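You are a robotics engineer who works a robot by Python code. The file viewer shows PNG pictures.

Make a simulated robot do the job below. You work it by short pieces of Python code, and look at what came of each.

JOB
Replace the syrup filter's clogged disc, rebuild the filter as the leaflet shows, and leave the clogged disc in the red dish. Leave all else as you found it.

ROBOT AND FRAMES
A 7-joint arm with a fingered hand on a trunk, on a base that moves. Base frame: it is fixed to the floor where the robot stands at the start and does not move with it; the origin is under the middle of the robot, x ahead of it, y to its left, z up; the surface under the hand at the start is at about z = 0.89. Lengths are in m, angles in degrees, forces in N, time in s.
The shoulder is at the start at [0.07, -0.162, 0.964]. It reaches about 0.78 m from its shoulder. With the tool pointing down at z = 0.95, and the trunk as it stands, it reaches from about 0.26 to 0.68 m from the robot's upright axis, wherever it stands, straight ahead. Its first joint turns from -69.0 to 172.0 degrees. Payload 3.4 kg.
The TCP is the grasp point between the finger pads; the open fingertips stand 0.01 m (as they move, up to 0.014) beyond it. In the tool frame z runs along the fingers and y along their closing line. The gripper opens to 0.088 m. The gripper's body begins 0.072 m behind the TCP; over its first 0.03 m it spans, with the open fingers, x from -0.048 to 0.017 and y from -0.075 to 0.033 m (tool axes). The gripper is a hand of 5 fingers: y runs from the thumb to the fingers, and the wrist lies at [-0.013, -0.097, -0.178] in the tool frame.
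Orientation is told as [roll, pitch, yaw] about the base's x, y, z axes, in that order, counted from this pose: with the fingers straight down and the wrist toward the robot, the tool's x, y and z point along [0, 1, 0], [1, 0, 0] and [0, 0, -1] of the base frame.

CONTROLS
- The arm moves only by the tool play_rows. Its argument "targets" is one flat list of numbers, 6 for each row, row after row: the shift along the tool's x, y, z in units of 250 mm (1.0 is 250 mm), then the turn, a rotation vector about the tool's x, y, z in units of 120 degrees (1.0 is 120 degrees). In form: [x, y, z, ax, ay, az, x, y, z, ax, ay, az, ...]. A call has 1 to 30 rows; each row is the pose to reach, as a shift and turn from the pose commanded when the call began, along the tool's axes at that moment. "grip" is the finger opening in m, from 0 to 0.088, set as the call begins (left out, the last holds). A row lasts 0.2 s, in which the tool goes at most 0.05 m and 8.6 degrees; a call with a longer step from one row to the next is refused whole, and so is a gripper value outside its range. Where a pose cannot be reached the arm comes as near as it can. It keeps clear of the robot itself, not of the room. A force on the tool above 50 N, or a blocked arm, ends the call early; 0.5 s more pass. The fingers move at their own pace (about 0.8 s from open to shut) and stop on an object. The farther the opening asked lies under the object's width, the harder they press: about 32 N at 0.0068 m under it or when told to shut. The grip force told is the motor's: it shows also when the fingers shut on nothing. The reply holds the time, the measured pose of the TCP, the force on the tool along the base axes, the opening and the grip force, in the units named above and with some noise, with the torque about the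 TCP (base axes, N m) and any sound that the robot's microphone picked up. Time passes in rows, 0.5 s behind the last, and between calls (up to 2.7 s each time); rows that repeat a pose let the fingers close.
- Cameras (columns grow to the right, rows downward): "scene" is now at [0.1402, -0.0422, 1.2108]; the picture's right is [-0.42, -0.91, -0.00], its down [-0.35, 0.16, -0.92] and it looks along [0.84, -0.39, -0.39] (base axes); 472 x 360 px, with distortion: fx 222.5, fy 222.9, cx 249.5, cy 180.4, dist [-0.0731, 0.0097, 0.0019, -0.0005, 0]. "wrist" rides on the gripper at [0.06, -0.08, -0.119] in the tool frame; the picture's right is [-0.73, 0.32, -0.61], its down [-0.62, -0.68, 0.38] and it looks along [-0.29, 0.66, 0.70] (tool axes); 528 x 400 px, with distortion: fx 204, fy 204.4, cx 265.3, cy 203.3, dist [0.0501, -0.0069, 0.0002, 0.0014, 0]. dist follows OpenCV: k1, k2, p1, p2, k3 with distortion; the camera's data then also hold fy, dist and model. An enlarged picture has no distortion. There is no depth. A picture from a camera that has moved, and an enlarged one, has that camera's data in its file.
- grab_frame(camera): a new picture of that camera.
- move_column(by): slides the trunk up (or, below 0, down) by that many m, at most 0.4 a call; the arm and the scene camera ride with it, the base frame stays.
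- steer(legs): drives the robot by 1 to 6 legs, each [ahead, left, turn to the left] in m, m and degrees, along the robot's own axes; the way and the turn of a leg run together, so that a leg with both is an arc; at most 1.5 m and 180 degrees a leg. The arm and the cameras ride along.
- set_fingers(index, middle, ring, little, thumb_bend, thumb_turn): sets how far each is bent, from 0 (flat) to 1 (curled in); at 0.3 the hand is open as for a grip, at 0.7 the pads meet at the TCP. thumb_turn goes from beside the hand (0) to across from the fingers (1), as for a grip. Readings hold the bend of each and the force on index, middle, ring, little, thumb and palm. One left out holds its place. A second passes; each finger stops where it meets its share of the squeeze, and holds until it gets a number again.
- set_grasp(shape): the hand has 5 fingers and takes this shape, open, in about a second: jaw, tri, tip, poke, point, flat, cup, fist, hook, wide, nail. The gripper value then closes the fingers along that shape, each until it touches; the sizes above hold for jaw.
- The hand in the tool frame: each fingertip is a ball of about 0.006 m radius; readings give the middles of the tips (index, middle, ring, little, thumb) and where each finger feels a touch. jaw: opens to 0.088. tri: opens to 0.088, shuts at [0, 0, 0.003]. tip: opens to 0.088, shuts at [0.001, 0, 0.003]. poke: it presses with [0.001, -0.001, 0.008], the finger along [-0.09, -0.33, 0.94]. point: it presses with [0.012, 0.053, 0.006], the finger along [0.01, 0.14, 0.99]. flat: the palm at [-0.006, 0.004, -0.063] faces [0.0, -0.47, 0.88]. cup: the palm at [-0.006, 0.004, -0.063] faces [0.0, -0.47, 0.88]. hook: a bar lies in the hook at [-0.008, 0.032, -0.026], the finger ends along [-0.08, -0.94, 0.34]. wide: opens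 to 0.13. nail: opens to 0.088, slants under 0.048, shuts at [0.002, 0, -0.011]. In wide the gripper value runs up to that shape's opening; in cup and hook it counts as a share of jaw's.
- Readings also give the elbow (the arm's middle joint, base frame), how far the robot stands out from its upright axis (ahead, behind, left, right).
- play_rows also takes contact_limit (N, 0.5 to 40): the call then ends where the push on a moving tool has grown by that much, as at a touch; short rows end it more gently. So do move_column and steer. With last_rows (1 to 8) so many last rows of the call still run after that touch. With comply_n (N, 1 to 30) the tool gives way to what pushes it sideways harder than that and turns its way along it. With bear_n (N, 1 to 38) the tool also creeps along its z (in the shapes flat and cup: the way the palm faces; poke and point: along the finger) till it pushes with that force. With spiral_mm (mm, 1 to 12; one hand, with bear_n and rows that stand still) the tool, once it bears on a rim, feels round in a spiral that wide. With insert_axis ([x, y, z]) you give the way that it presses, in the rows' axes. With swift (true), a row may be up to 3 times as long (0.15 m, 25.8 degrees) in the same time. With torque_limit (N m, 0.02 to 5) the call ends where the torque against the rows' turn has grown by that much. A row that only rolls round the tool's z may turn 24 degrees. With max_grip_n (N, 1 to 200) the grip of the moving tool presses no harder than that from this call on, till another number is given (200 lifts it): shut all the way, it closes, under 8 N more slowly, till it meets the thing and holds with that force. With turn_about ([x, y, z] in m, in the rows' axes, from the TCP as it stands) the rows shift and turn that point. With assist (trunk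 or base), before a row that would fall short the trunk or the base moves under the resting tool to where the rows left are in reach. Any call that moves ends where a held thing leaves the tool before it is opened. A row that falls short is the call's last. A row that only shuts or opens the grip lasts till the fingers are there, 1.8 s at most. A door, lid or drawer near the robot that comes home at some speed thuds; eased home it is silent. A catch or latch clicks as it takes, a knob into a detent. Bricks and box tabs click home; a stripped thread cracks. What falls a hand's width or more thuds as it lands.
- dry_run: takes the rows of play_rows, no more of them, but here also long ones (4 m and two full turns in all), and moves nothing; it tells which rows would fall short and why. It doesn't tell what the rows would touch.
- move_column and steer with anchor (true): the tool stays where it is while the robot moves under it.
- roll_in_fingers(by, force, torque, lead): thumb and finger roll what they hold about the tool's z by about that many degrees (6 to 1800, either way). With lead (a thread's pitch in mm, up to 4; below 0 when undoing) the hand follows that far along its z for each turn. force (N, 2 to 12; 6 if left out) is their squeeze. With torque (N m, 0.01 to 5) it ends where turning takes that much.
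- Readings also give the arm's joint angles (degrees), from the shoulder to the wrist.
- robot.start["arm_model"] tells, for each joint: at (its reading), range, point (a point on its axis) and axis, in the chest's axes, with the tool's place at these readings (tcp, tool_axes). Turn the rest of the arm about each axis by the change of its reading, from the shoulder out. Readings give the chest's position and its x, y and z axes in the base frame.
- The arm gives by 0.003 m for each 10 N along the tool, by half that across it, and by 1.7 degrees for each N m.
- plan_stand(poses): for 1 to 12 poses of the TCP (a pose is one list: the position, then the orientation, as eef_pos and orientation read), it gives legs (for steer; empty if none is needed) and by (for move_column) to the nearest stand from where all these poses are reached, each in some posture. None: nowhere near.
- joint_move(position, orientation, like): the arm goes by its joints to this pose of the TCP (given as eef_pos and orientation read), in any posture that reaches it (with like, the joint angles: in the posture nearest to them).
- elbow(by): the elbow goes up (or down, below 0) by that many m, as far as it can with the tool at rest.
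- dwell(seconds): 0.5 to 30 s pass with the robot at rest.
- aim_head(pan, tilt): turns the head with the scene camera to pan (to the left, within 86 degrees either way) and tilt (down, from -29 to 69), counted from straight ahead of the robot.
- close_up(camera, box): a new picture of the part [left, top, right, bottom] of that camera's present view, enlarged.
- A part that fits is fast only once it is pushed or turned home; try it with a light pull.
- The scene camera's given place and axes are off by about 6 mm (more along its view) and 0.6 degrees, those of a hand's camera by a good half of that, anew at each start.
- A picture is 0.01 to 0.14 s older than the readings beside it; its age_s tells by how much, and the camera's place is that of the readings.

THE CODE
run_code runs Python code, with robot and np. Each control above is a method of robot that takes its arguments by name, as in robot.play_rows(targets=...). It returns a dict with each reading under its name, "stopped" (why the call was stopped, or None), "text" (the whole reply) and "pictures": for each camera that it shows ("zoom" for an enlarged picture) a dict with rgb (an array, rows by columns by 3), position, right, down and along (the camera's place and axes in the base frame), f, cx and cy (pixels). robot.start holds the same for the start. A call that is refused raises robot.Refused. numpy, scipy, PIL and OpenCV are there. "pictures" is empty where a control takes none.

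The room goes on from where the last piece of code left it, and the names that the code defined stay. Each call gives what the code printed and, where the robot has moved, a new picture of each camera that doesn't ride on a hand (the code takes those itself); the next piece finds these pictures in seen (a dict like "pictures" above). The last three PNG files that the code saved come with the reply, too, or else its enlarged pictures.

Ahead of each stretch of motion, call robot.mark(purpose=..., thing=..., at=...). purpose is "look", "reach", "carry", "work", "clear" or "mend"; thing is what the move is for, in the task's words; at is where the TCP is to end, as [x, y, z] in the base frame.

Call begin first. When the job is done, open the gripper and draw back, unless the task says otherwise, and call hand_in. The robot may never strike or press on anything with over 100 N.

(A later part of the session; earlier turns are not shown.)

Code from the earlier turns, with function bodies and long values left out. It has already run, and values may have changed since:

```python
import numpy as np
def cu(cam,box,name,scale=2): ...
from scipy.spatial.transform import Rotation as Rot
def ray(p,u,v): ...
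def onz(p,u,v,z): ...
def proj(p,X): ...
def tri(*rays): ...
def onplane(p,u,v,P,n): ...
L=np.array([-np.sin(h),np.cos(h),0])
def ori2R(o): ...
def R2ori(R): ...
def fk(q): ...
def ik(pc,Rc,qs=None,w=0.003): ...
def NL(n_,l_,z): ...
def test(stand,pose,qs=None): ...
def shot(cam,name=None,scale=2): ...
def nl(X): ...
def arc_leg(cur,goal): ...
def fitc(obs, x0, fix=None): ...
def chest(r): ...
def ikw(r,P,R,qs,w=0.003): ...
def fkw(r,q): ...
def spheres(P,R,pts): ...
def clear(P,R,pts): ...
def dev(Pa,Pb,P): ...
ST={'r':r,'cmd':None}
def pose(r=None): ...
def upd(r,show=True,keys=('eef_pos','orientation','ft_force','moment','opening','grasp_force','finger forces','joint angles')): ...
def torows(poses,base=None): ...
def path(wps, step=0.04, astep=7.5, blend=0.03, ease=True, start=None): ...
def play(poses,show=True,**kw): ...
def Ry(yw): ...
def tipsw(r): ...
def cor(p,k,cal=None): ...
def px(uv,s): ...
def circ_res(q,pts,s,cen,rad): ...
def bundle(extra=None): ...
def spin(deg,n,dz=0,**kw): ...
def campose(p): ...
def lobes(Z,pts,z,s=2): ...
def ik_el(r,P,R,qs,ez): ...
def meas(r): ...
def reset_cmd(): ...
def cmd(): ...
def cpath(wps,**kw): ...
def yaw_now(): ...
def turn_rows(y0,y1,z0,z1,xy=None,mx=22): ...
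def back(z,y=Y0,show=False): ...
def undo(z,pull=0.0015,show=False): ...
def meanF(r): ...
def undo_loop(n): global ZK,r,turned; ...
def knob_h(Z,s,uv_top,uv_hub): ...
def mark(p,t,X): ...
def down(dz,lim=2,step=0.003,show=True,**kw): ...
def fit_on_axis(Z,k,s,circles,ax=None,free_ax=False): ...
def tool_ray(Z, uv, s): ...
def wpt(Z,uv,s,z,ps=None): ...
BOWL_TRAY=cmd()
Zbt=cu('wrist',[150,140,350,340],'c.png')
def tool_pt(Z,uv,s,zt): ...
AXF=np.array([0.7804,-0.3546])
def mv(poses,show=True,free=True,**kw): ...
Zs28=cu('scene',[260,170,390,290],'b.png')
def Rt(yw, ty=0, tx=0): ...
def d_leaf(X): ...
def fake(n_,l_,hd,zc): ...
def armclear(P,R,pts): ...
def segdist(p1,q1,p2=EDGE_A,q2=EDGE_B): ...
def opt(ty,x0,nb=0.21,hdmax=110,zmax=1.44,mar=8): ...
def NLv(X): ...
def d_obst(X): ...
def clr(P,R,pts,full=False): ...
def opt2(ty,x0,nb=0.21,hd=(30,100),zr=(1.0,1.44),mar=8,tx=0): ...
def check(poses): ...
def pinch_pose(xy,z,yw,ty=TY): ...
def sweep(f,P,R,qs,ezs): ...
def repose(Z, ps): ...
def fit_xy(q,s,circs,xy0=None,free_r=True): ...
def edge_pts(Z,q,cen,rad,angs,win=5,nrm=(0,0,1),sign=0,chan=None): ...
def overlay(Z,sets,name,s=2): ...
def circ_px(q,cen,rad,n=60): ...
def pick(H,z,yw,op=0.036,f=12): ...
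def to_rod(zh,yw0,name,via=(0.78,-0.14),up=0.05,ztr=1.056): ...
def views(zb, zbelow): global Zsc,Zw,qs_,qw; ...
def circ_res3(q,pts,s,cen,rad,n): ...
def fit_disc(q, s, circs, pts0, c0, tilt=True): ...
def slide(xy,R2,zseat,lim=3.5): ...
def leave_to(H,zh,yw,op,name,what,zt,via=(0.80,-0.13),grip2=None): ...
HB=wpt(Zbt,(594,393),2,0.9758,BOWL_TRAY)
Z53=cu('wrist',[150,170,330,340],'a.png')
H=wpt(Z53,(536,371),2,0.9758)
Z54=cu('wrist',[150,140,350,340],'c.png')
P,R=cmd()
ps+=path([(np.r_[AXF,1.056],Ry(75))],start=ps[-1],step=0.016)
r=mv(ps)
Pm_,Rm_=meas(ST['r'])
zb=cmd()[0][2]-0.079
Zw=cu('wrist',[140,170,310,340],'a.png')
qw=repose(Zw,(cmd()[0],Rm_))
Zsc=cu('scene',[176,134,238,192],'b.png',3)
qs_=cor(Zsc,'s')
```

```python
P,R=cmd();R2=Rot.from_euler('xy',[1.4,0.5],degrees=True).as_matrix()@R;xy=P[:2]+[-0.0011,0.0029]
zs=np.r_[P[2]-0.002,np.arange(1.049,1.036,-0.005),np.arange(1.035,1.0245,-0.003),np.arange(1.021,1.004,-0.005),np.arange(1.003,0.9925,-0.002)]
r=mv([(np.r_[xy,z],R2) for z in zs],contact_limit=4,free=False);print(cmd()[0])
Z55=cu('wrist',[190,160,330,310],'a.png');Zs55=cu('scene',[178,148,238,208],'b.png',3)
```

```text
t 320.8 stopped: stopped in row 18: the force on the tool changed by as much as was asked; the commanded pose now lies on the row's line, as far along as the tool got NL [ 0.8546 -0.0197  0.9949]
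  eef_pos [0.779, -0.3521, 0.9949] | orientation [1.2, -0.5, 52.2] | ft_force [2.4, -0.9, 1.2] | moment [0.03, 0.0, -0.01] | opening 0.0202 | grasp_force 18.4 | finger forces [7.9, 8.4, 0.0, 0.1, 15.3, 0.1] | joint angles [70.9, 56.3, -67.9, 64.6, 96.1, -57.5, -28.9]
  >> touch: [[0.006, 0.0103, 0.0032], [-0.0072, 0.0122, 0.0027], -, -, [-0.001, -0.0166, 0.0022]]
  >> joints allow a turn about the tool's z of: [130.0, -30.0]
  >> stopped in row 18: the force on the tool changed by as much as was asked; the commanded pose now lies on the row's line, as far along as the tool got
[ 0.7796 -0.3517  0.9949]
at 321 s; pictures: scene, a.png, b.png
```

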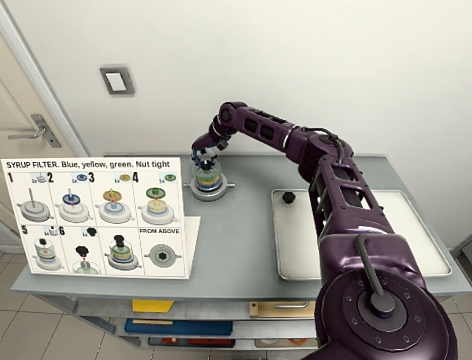

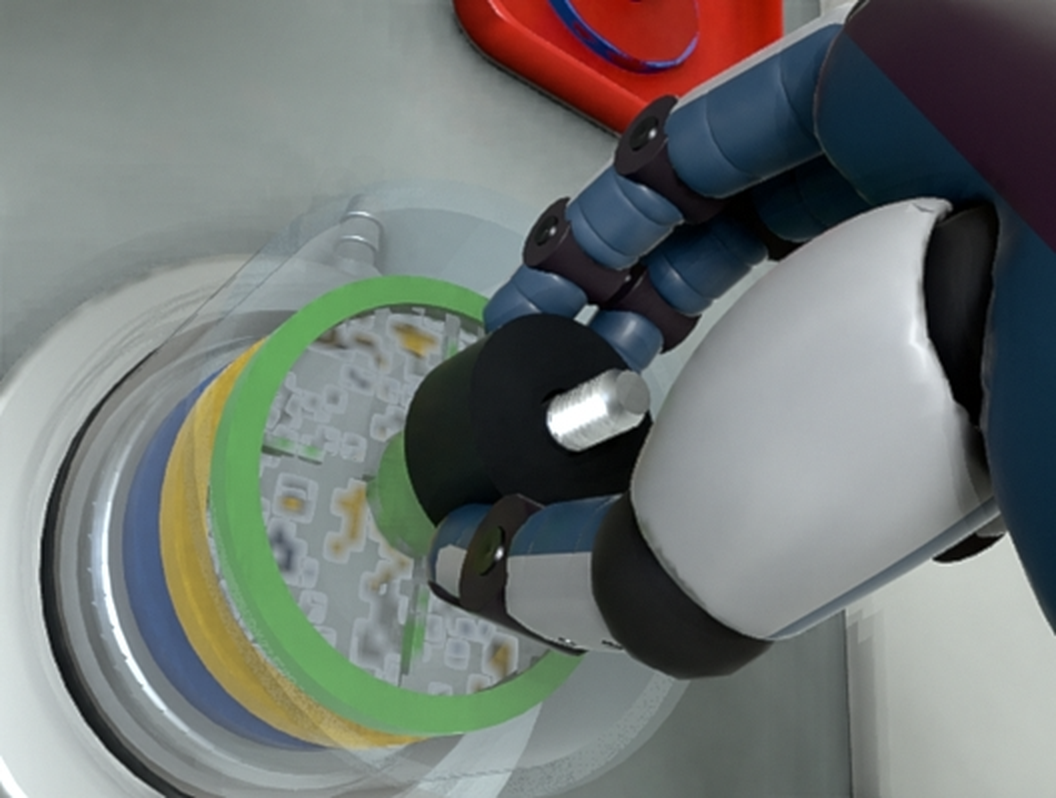

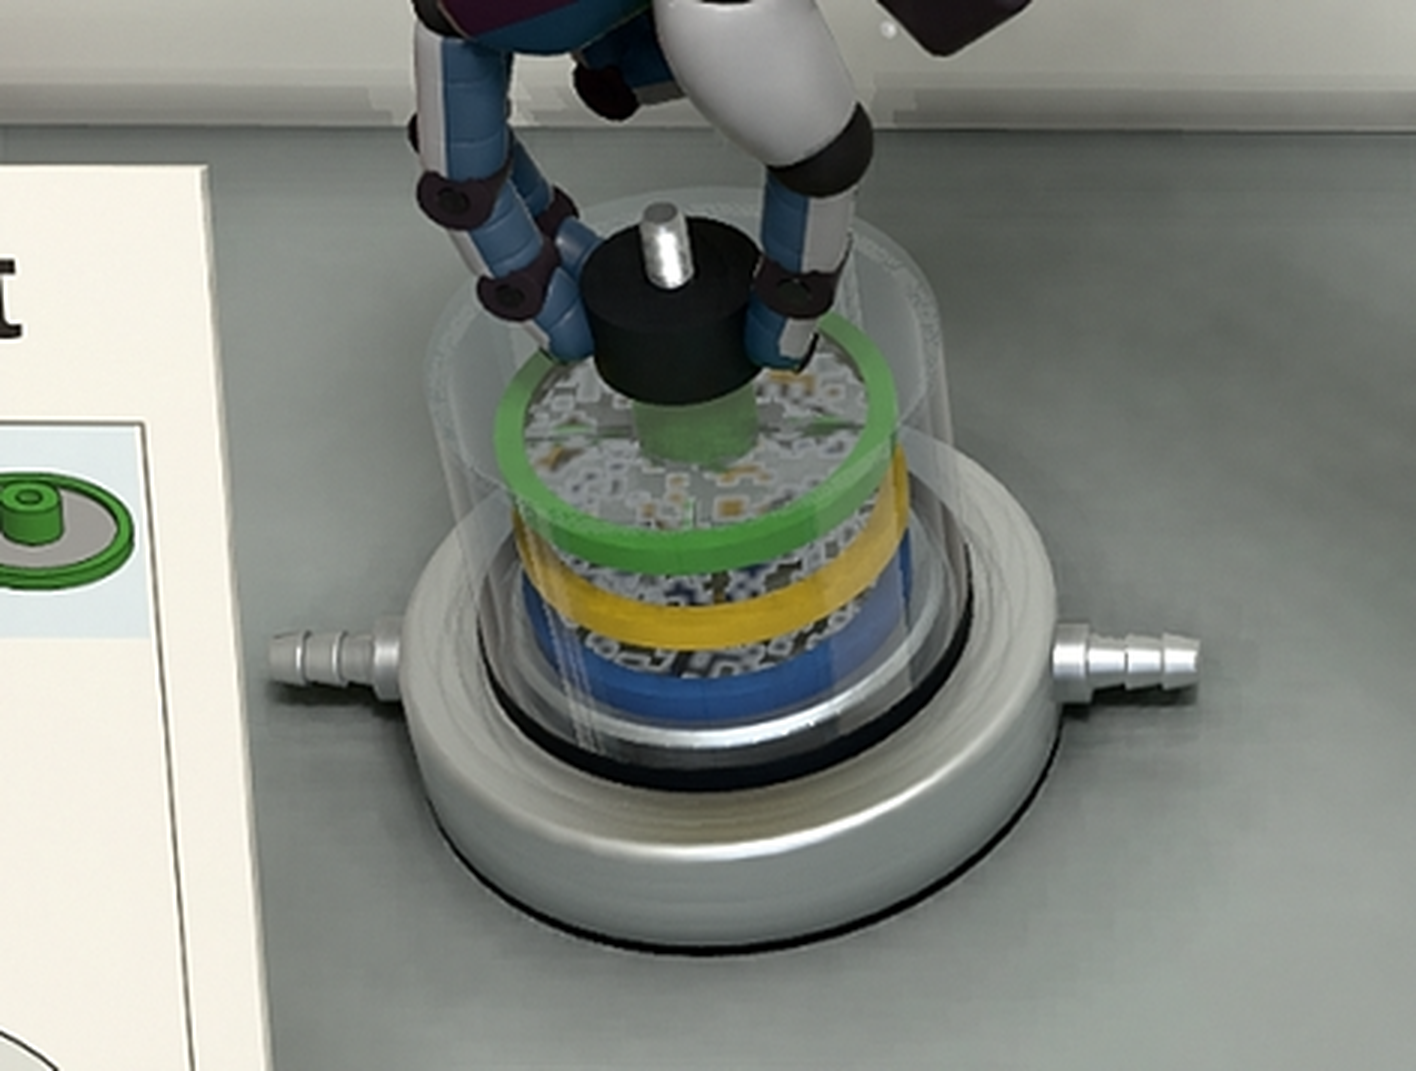

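```python
def star(q,pts,s,z):
    X=np.array([onz(q,*px(uv,s),z)[:2] for uv in pts]);c=X.mean(0)
    a=np.degrees(np.arctan2(*(X-c).T[::-1]))+23
    ph=np.degrees(np.angle(np.exp(1j*np.radians(a*6)).mean()))/6
    return c,ph,np.linalg.norm(X-c,axis=1).round(4)
c,ph,rad=star(cor(Zs28,'s'),[(225,126),(259,128),(281,155),(261,173),(226,172),(205,151)],2,0.9198);print(nl([*c,0]),ph,rad)
c,ph,rad=star(cor(Z54,'w'),[(521,36),(560,42),(596,80),(592,123),(547,125),(513,76)],2,0.9198);print(nl([*c,0]),ph,rad)
YN=(ph+30-60)%60+45
YN=ph+30+60*np.round((75-ph-30)/60);print(YN)
r=leave_to(np.r_[c,0],0.95,YN,0.046,'filter nut','clear bowl',0.918,via=(0.835,-0.15),grip2=0.054)
r=upd(robot.set_grasp(shape='tip'),False)
Z56=cu('wrist',[190,190,300,300],'a.png');Zs56=cu('scene',[178,148,238,208],'b.png',3)
```

```text
[ 0.7959 -0.2847  0.    ] 25.522260614543598 [0.0202 0.0205 0.0209 0.0182 0.0193 0.021 ]
[ 0.7967 -0.2816  0.    ] 27.905842016003515 [0.0178 0.0173 0.0188 0.0182 0.0199 0.0175]
57.90584201600352
rows 12 {'up': 0.243, 'fore': 0.141, 'hand': 0.082, 'filt': 0.014, 'wall': 0.119, 'table': 0.183} ik err 0.0 q end [ 57. 100. -84.  96. 116. -29. -34.]
t 325.8 stopped: None NL [ 0.797  -0.281   0.9496]
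  eef_pos [0.6238, -0.5701, 0.9496] | orientation [0.1, 0.0, 35.0] | ft_force [-0.4, 0.0, -0.8] | moment [-0.01, 0.01, 0.01] | opening 0.0528 | grasp_force 0.0 | finger forces [0.0, 0.0, 0.1, 0.0, 0.1, 0.0] | joint angles [58.4, 100.1, -85.2, 95.6, 115.5, -29.6, -34.3]
  >> joints allow a turn about the tool's z of: [0.0, -60.0]
at 327 s; pictures: scene, a.png, b.png
```

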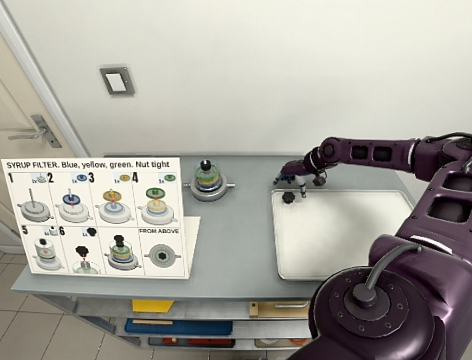

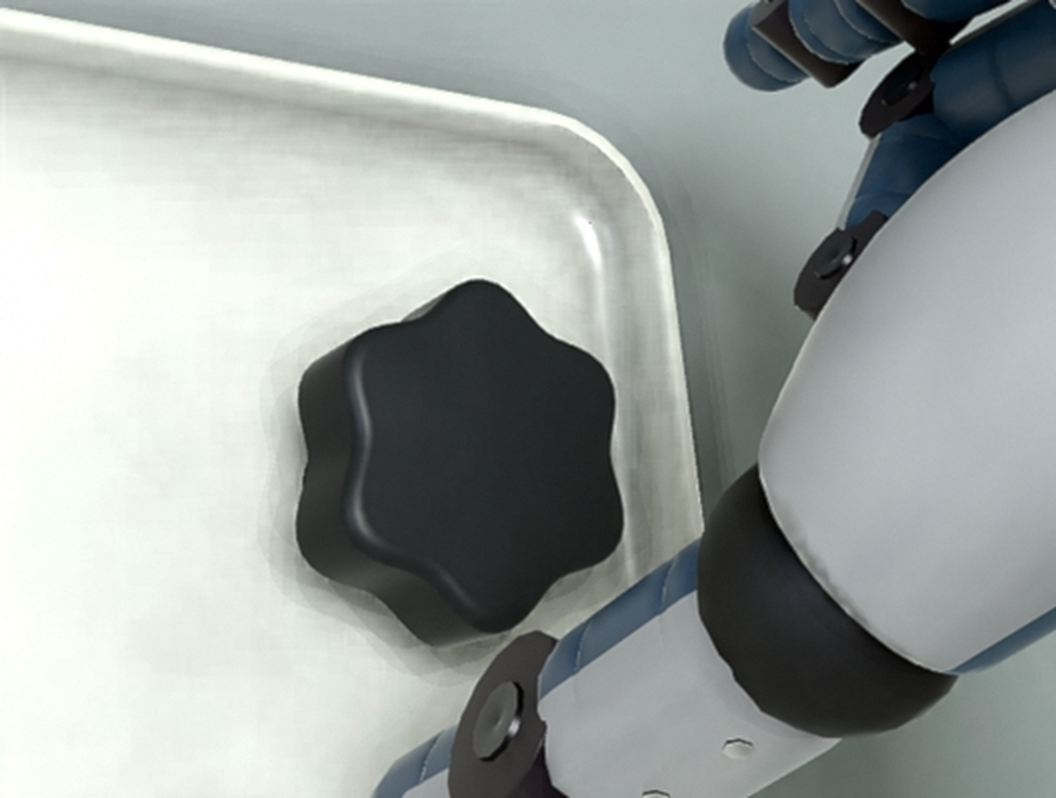

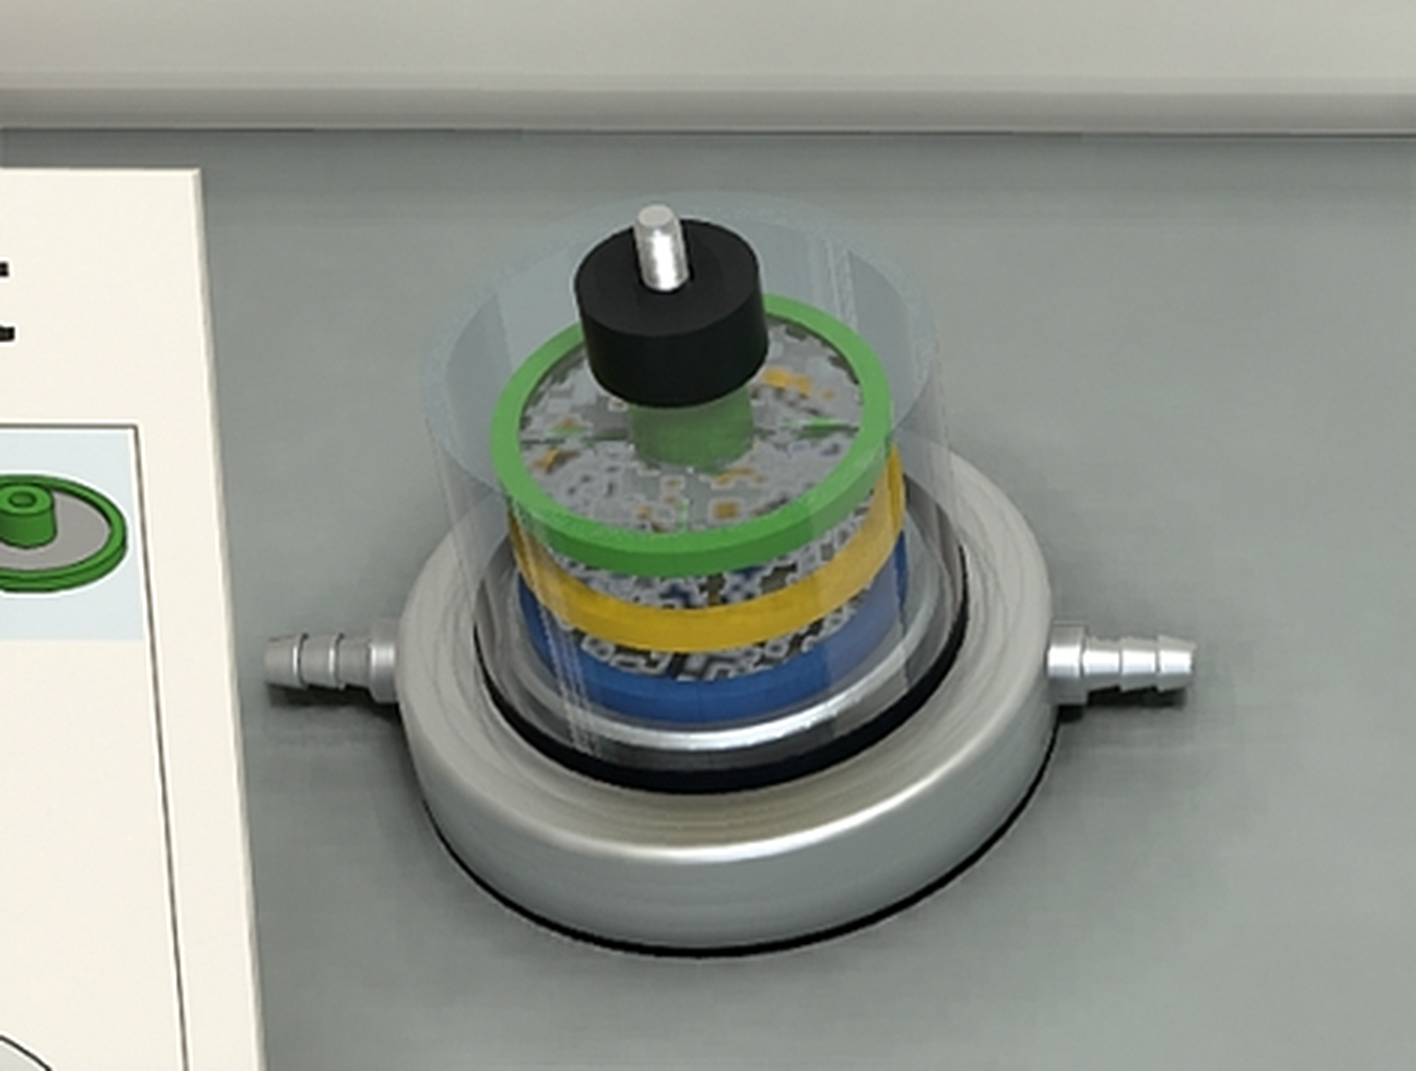

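```python
q=repose(Z56,cmd())
c,ph,rad=star(q,[(482,280),(608,375),(617,548),(497,632),(356,538),(353,345)],2,0.9185);print(nl([*c,0]),ph,rad)
c2,ph2,rad2=star(q,[(553,335),(612,455),(555,582),(425,568),(360,440),(415,320)],2,0.9185);print(nl([*c2,0]),ph2,rad2,nl(cmd()[0]))
YN=ph+30+60*np.round((60-ph-30)/60);print(YN)
Hn=(c+c2)/2+0.0007*Ry(YN)[:2,1]
r=pick(Hn,0.9168,YN,op=0.05,f=16)
Z57=cu('wrist',[190,160,330,310],'a.png')
```

```text
[ 0.7965 -0.2845  0.    ] 28.102611335316727 [0.0206 0.0205 0.0203 0.0202 0.02   0.0205]
[ 0.7965 -0.2843  0.    ] -2.374665213330482 [0.0174 0.0174 0.017  0.0163 0.0166 0.0172] [ 0.7969 -0.2813  0.9499]
58.10261133531672
t 328.5 stopped: None NL [ 0.7964 -0.2853  0.917 ]
  eef_pos [0.6216, -0.5738, 0.917] | orientation [0.2, 0.1, 34.9] | ft_force [0.2, -0.6, 0.8] | moment [0.0, 0.04, 0.0] | opening 0.0497 | grasp_force 0.1 | finger forces [0.1, 0.0, 0.1, 0.0, 0.0, 0.0] | joint angles [57.5, 97.5, -90.2, 92.9, 120.8, -24.4, -40.7]
  >> joints allow a turn about the tool's z of: [0.0, -70.0]
t 330.3 stopped: None NL [ 0.7964 -0.2853  0.917 ]
  eef_pos [0.6216, -0.5738, 0.917] | orientation [0.2, -0.1, 35.0] | ft_force [0.2, 0.5, 0.1] | moment [-0.01, -0.04, 0.0] | opening 0.0301 | grasp_force 15.8 | finger forces [15.1, 0.0, 0.0, 0.1, 15.1, 0.1] | joint angles [57.5, 97.5, -90.2, 92.9, 120.8, -24.4, -40.7]
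  >> mean force: [-0.04, 0.17, 0.27]
  >> touch: [[0.0007, 0.0171, 0.0041], -, -, -, [-0.0001, -0.0196, 0.0031]]
  >> joints allow a turn about the tool's z of: [0.0, -70.0]
[[0.0008, 0.0206, 0.003], [-0.0061, -0.0029, -0.0461], [-0.0215, -0.0068, -0.0533], [-0.0291, -0.007, -0.0577], [-0.0001, -0.0226, 0.002]]
at 330 s; pictures: scene, a.png
```

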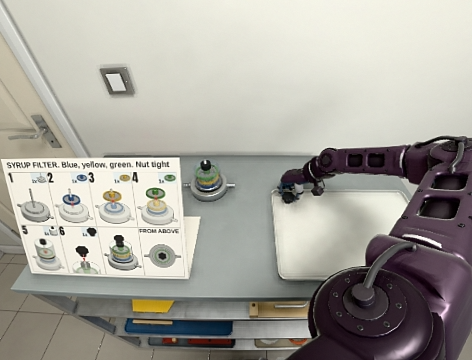

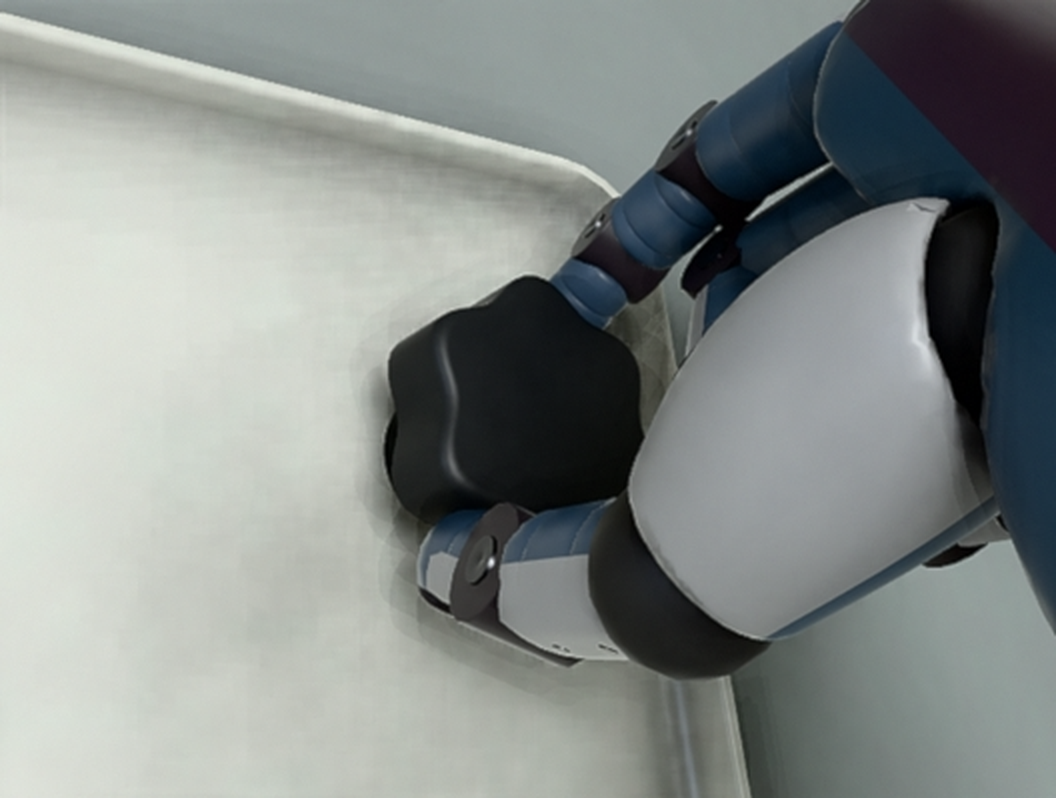

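```python
mark('carry','filter nut',np.r_[AXF,1.031])
P,R=cmd();YT=100
ps=cpath([(P+[0,0,0.05],R),(NL(0.835,-0.13,1.06),Ry(88)),(np.r_[AXF,1.064],Ry(YT)),(np.r_[AXF,1.046],Ry(YT))],step=0.038,blend=0.015)
check(ps);r=mv(ps);print(cmd()[0])
def star_px(q,c,z,ph,r0=0.0188,a=0.0017):
    th=np.radians(np.arange(0,360,5));rr=r0+a*np.cos(6*(th-np.radians(ph-23)))
    return proj(q,np.stack([c[0]+rr*np.cos(th),c[1]+rr*np.sin(th),z+0*th],1))
Pm_,Rm_=meas(ST['r']);zb=cmd()[0][2]-0.0242
Zw=cu('wrist',[190,190,300,290],'a.png');qw=repose(Zw,(cmd()[0],Rm_))
overlay(Zw,[(circ_px(qw,np.r_[AXF,1.001],0.0153,40),(255,0,0)),(circ_px(qw,np.r_[AXF,0.983],0.0153,40),(255,0,0)),(star_px(qw,AXF,zb+0.0257,YT+30),(255,0,255))],'a.png',3)
Zsc=cu('scene',[186,142,226,178],'b.png',3);qs_=cor(Zsc,'s')
overlay(Zsc,[(circ_px(qs_,np.r_[AXF,1.001],0.0153,40),(255,0,0)),(star_px(qs_,AXF,zb+0.0257,YT+30),(255,0,255)),(circ_px(qs_,np.r_[AXF,zb],0.0105,30),(0,255,0))],'b.png',3)
```

```text
rows 12 {'up': 0.2, 'fore': 0.165, 'hand': 0.129, 'filt': 0.045, 'wall': 0.099, 'table': 0.168} ik err 0.0001 q end [ 90.  49. -91.  43. 124. -72. -66.]
t 333.9 stopped: None NL [ 0.8563 -0.0231  1.0462]
  eef_pos [0.7792, -0.3558, 1.0462] | orientation [0.1, 0.1, 77.1] | ft_force [-0.3, 0.3, -0.8] | moment [0.01, -0.02, -0.03] | opening 0.03 | grasp_force 16.3 | finger forces [14.4, 0.0, 0.1, 0.1, 14.3, 0.1] | joint angles [84.0, 48.8, -75.9, 43.9, 113.0, -76.1, -63.9]
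  >> touch: [[0.0005, 0.018, 0.0035], -, -, -, [0.0022, -0.0191, 0.0029]]
  >> joints allow a turn about the tool's z of: [150.0, 0.0]
[ 0.7799 -0.3548  1.0461]
at 334 s; pictures: scene, a.png, b.png
```

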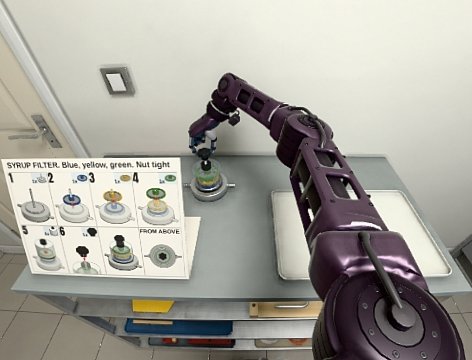

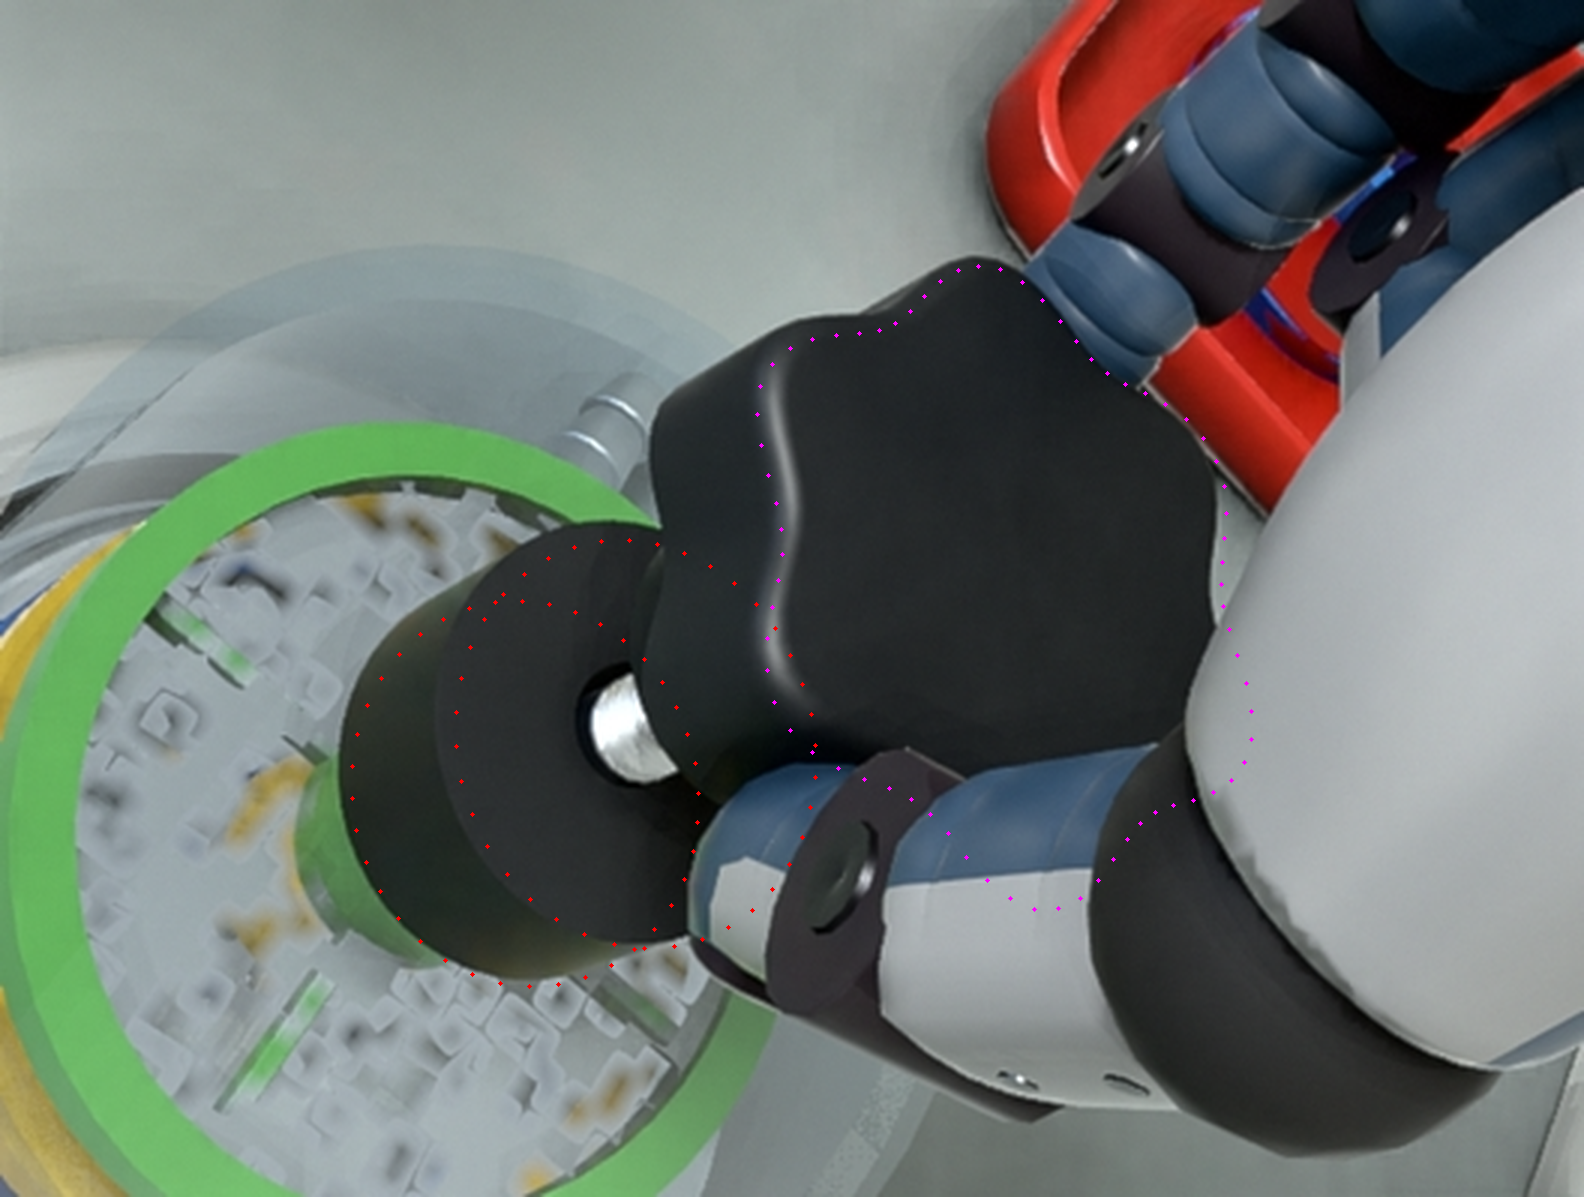

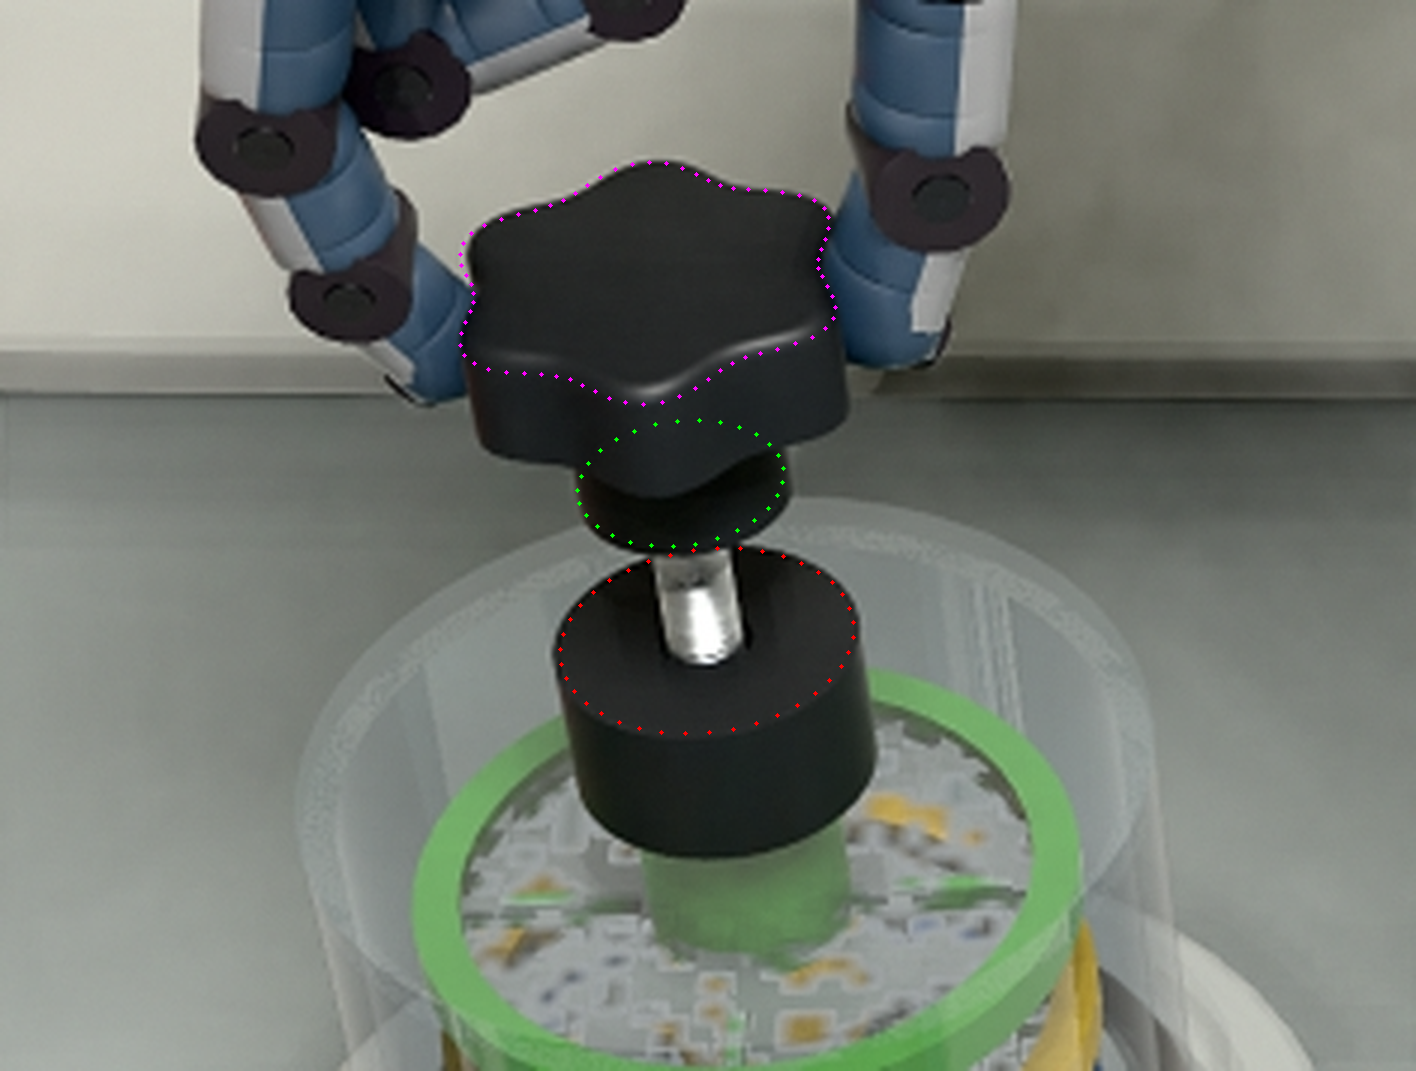

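```python
P,R=cmd();xy=(P+0.0005*L)[:2];XN=xy.copy()
r=mv([(np.r_[xy,z],R) for z in np.arange(P[2]-0.002,1.0235,-0.002)],contact_limit=3,free=False);print(cmd()[0])
Z58=cu('wrist',[190,160,330,310],'a.png');Zs58=cu('scene',[186,142,226,178],'b.png',3)
```

```text
t 336.3 stopped: stopped in row 10: the force on the tool changed by as much as was asked; the commanded pose now lies on the row's line, as far along as the tool got NL [ 0.8558 -0.0213  1.0306]
  eef_pos [0.7794, -0.354, 1.0306] | orientation [0.2, 0.1, 77.0] | ft_force [1.7, 0.2, 0.0] | moment [0.0, 0.04, -0.03] | opening 0.0298 | grasp_force 15.9 | finger forces [15.3, 0.0, 0.1, 0.0, 15.1, 0.0] | joint angles [81.9, 48.6, -75.3, 43.8, 113.0, -74.7, -64.8]
  >> touch: [[0.0013, 0.0181, 0.0038], -, -, -, [0.0012, -0.019, 0.0037]]
  >> joints allow a turn about the tool's z of: [150.0, -10.0]
  >> stopped in row 10: the force on the tool changed by as much as was asked; the commanded pose now lies on the row's line, as far along as the tool got
[ 0.7801 -0.3543  1.031 ]
at 336 s; pictures: scene, a.png, b.png
```

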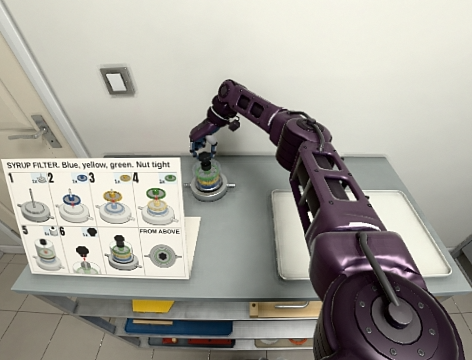

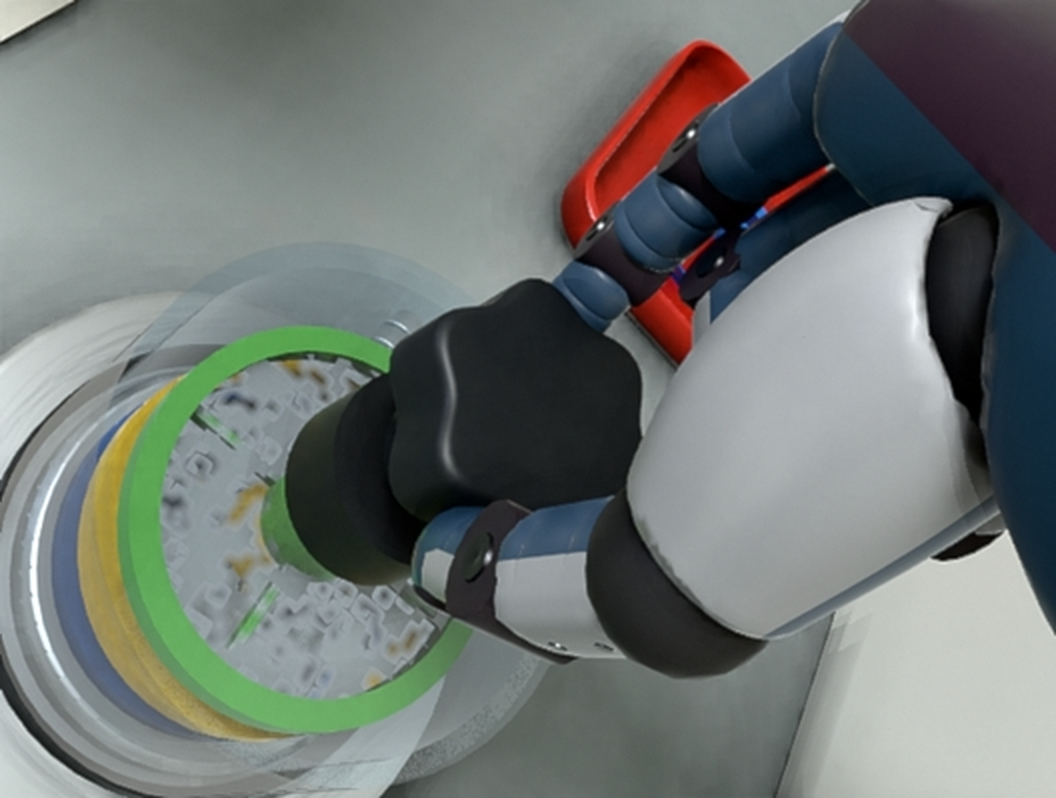

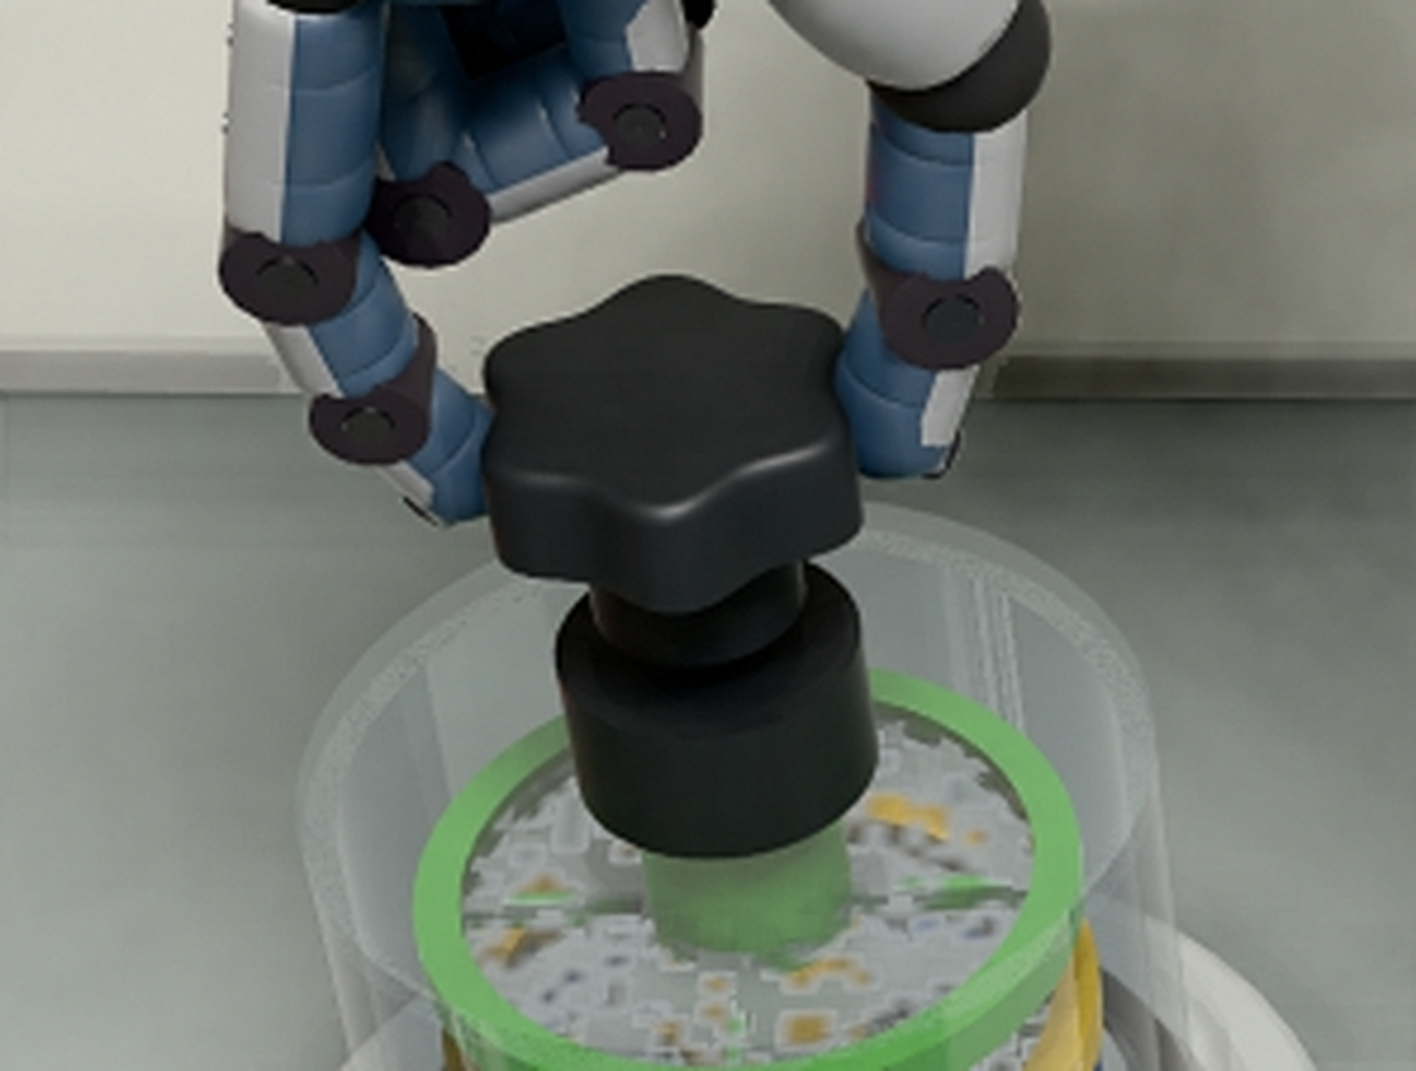

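```python
XN=np.array([0.7803,-0.3545])
mark('work','filter nut',np.r_[XN,1.025])
P,R=cmd();z0=P[2]
ps=[(np.r_[XN,z0-0.0012],R)]+turn_rows(yaw_now(),-18,z0-0.0012,z0-0.0018,xy=XN,mx=16)
r=mv(ps,torque_limit=0.25,free=False)
if not r['stopped']:
    P,R=cmd();r=mv([(P+[0,0,0.004],R)]*3,free=False)
Z59=cu('wrist',[190,160,330,310],'a.png');Zs59=cu('scene',[186,142,226,178],'b.png',3)
```

```text
t 338.7 stopped: None NL [ 0.8557 -0.0243  1.03  ]
  eef_pos [0.7782, -0.3567, 1.03] | orientation [0.1, -0.2, -41.0] | ft_force [-1.4, -0.3, 2.9] | moment [0.01, 0.04, 0.02] | opening 0.0293 | grasp_force 16.1 | finger forces [14.5, 0.0, 0.1, 0.1, 15.2, 0.0] | joint angles [99.4, 45.9, -111.2, 77.6, 62.0, -81.2, 99.6]
  >> touch: [[-0.0011, 0.0179, 0.0028], -, -, -, [0.001, -0.0187, 0.0029]]
  >> joints allow a turn about the tool's z of: [30.0, -120.0]
t 339.3 stopped: None NL [ 0.8571 -0.0222  1.032 ]
  eef_pos [0.7803, -0.3553, 1.032] | orientation [0.0, 0.1, -40.9] | ft_force [-0.5, -2.1, -4.5] | moment [-0.01, -0.04, 0.01] | opening 0.0288 | grasp_force 15.9 | finger forces [13.8, 0.0, 0.0, 0.0, 13.6, 0.1] | joint angles [102.1, 45.4, -114.4, 77.9, 64.2, -80.7, 99.8]
  >> mean force: [-1.28, -1.1, -3.82]
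  >> touch: [[-0.0011, 0.0176, 0.0028], -, -, -, [0.0016, -0.0185, 0.0031]]
  >> joints allow a turn about the tool's z of: [30.0, -120.0]
at 339 s; pictures: scene, a.png, b.png
```

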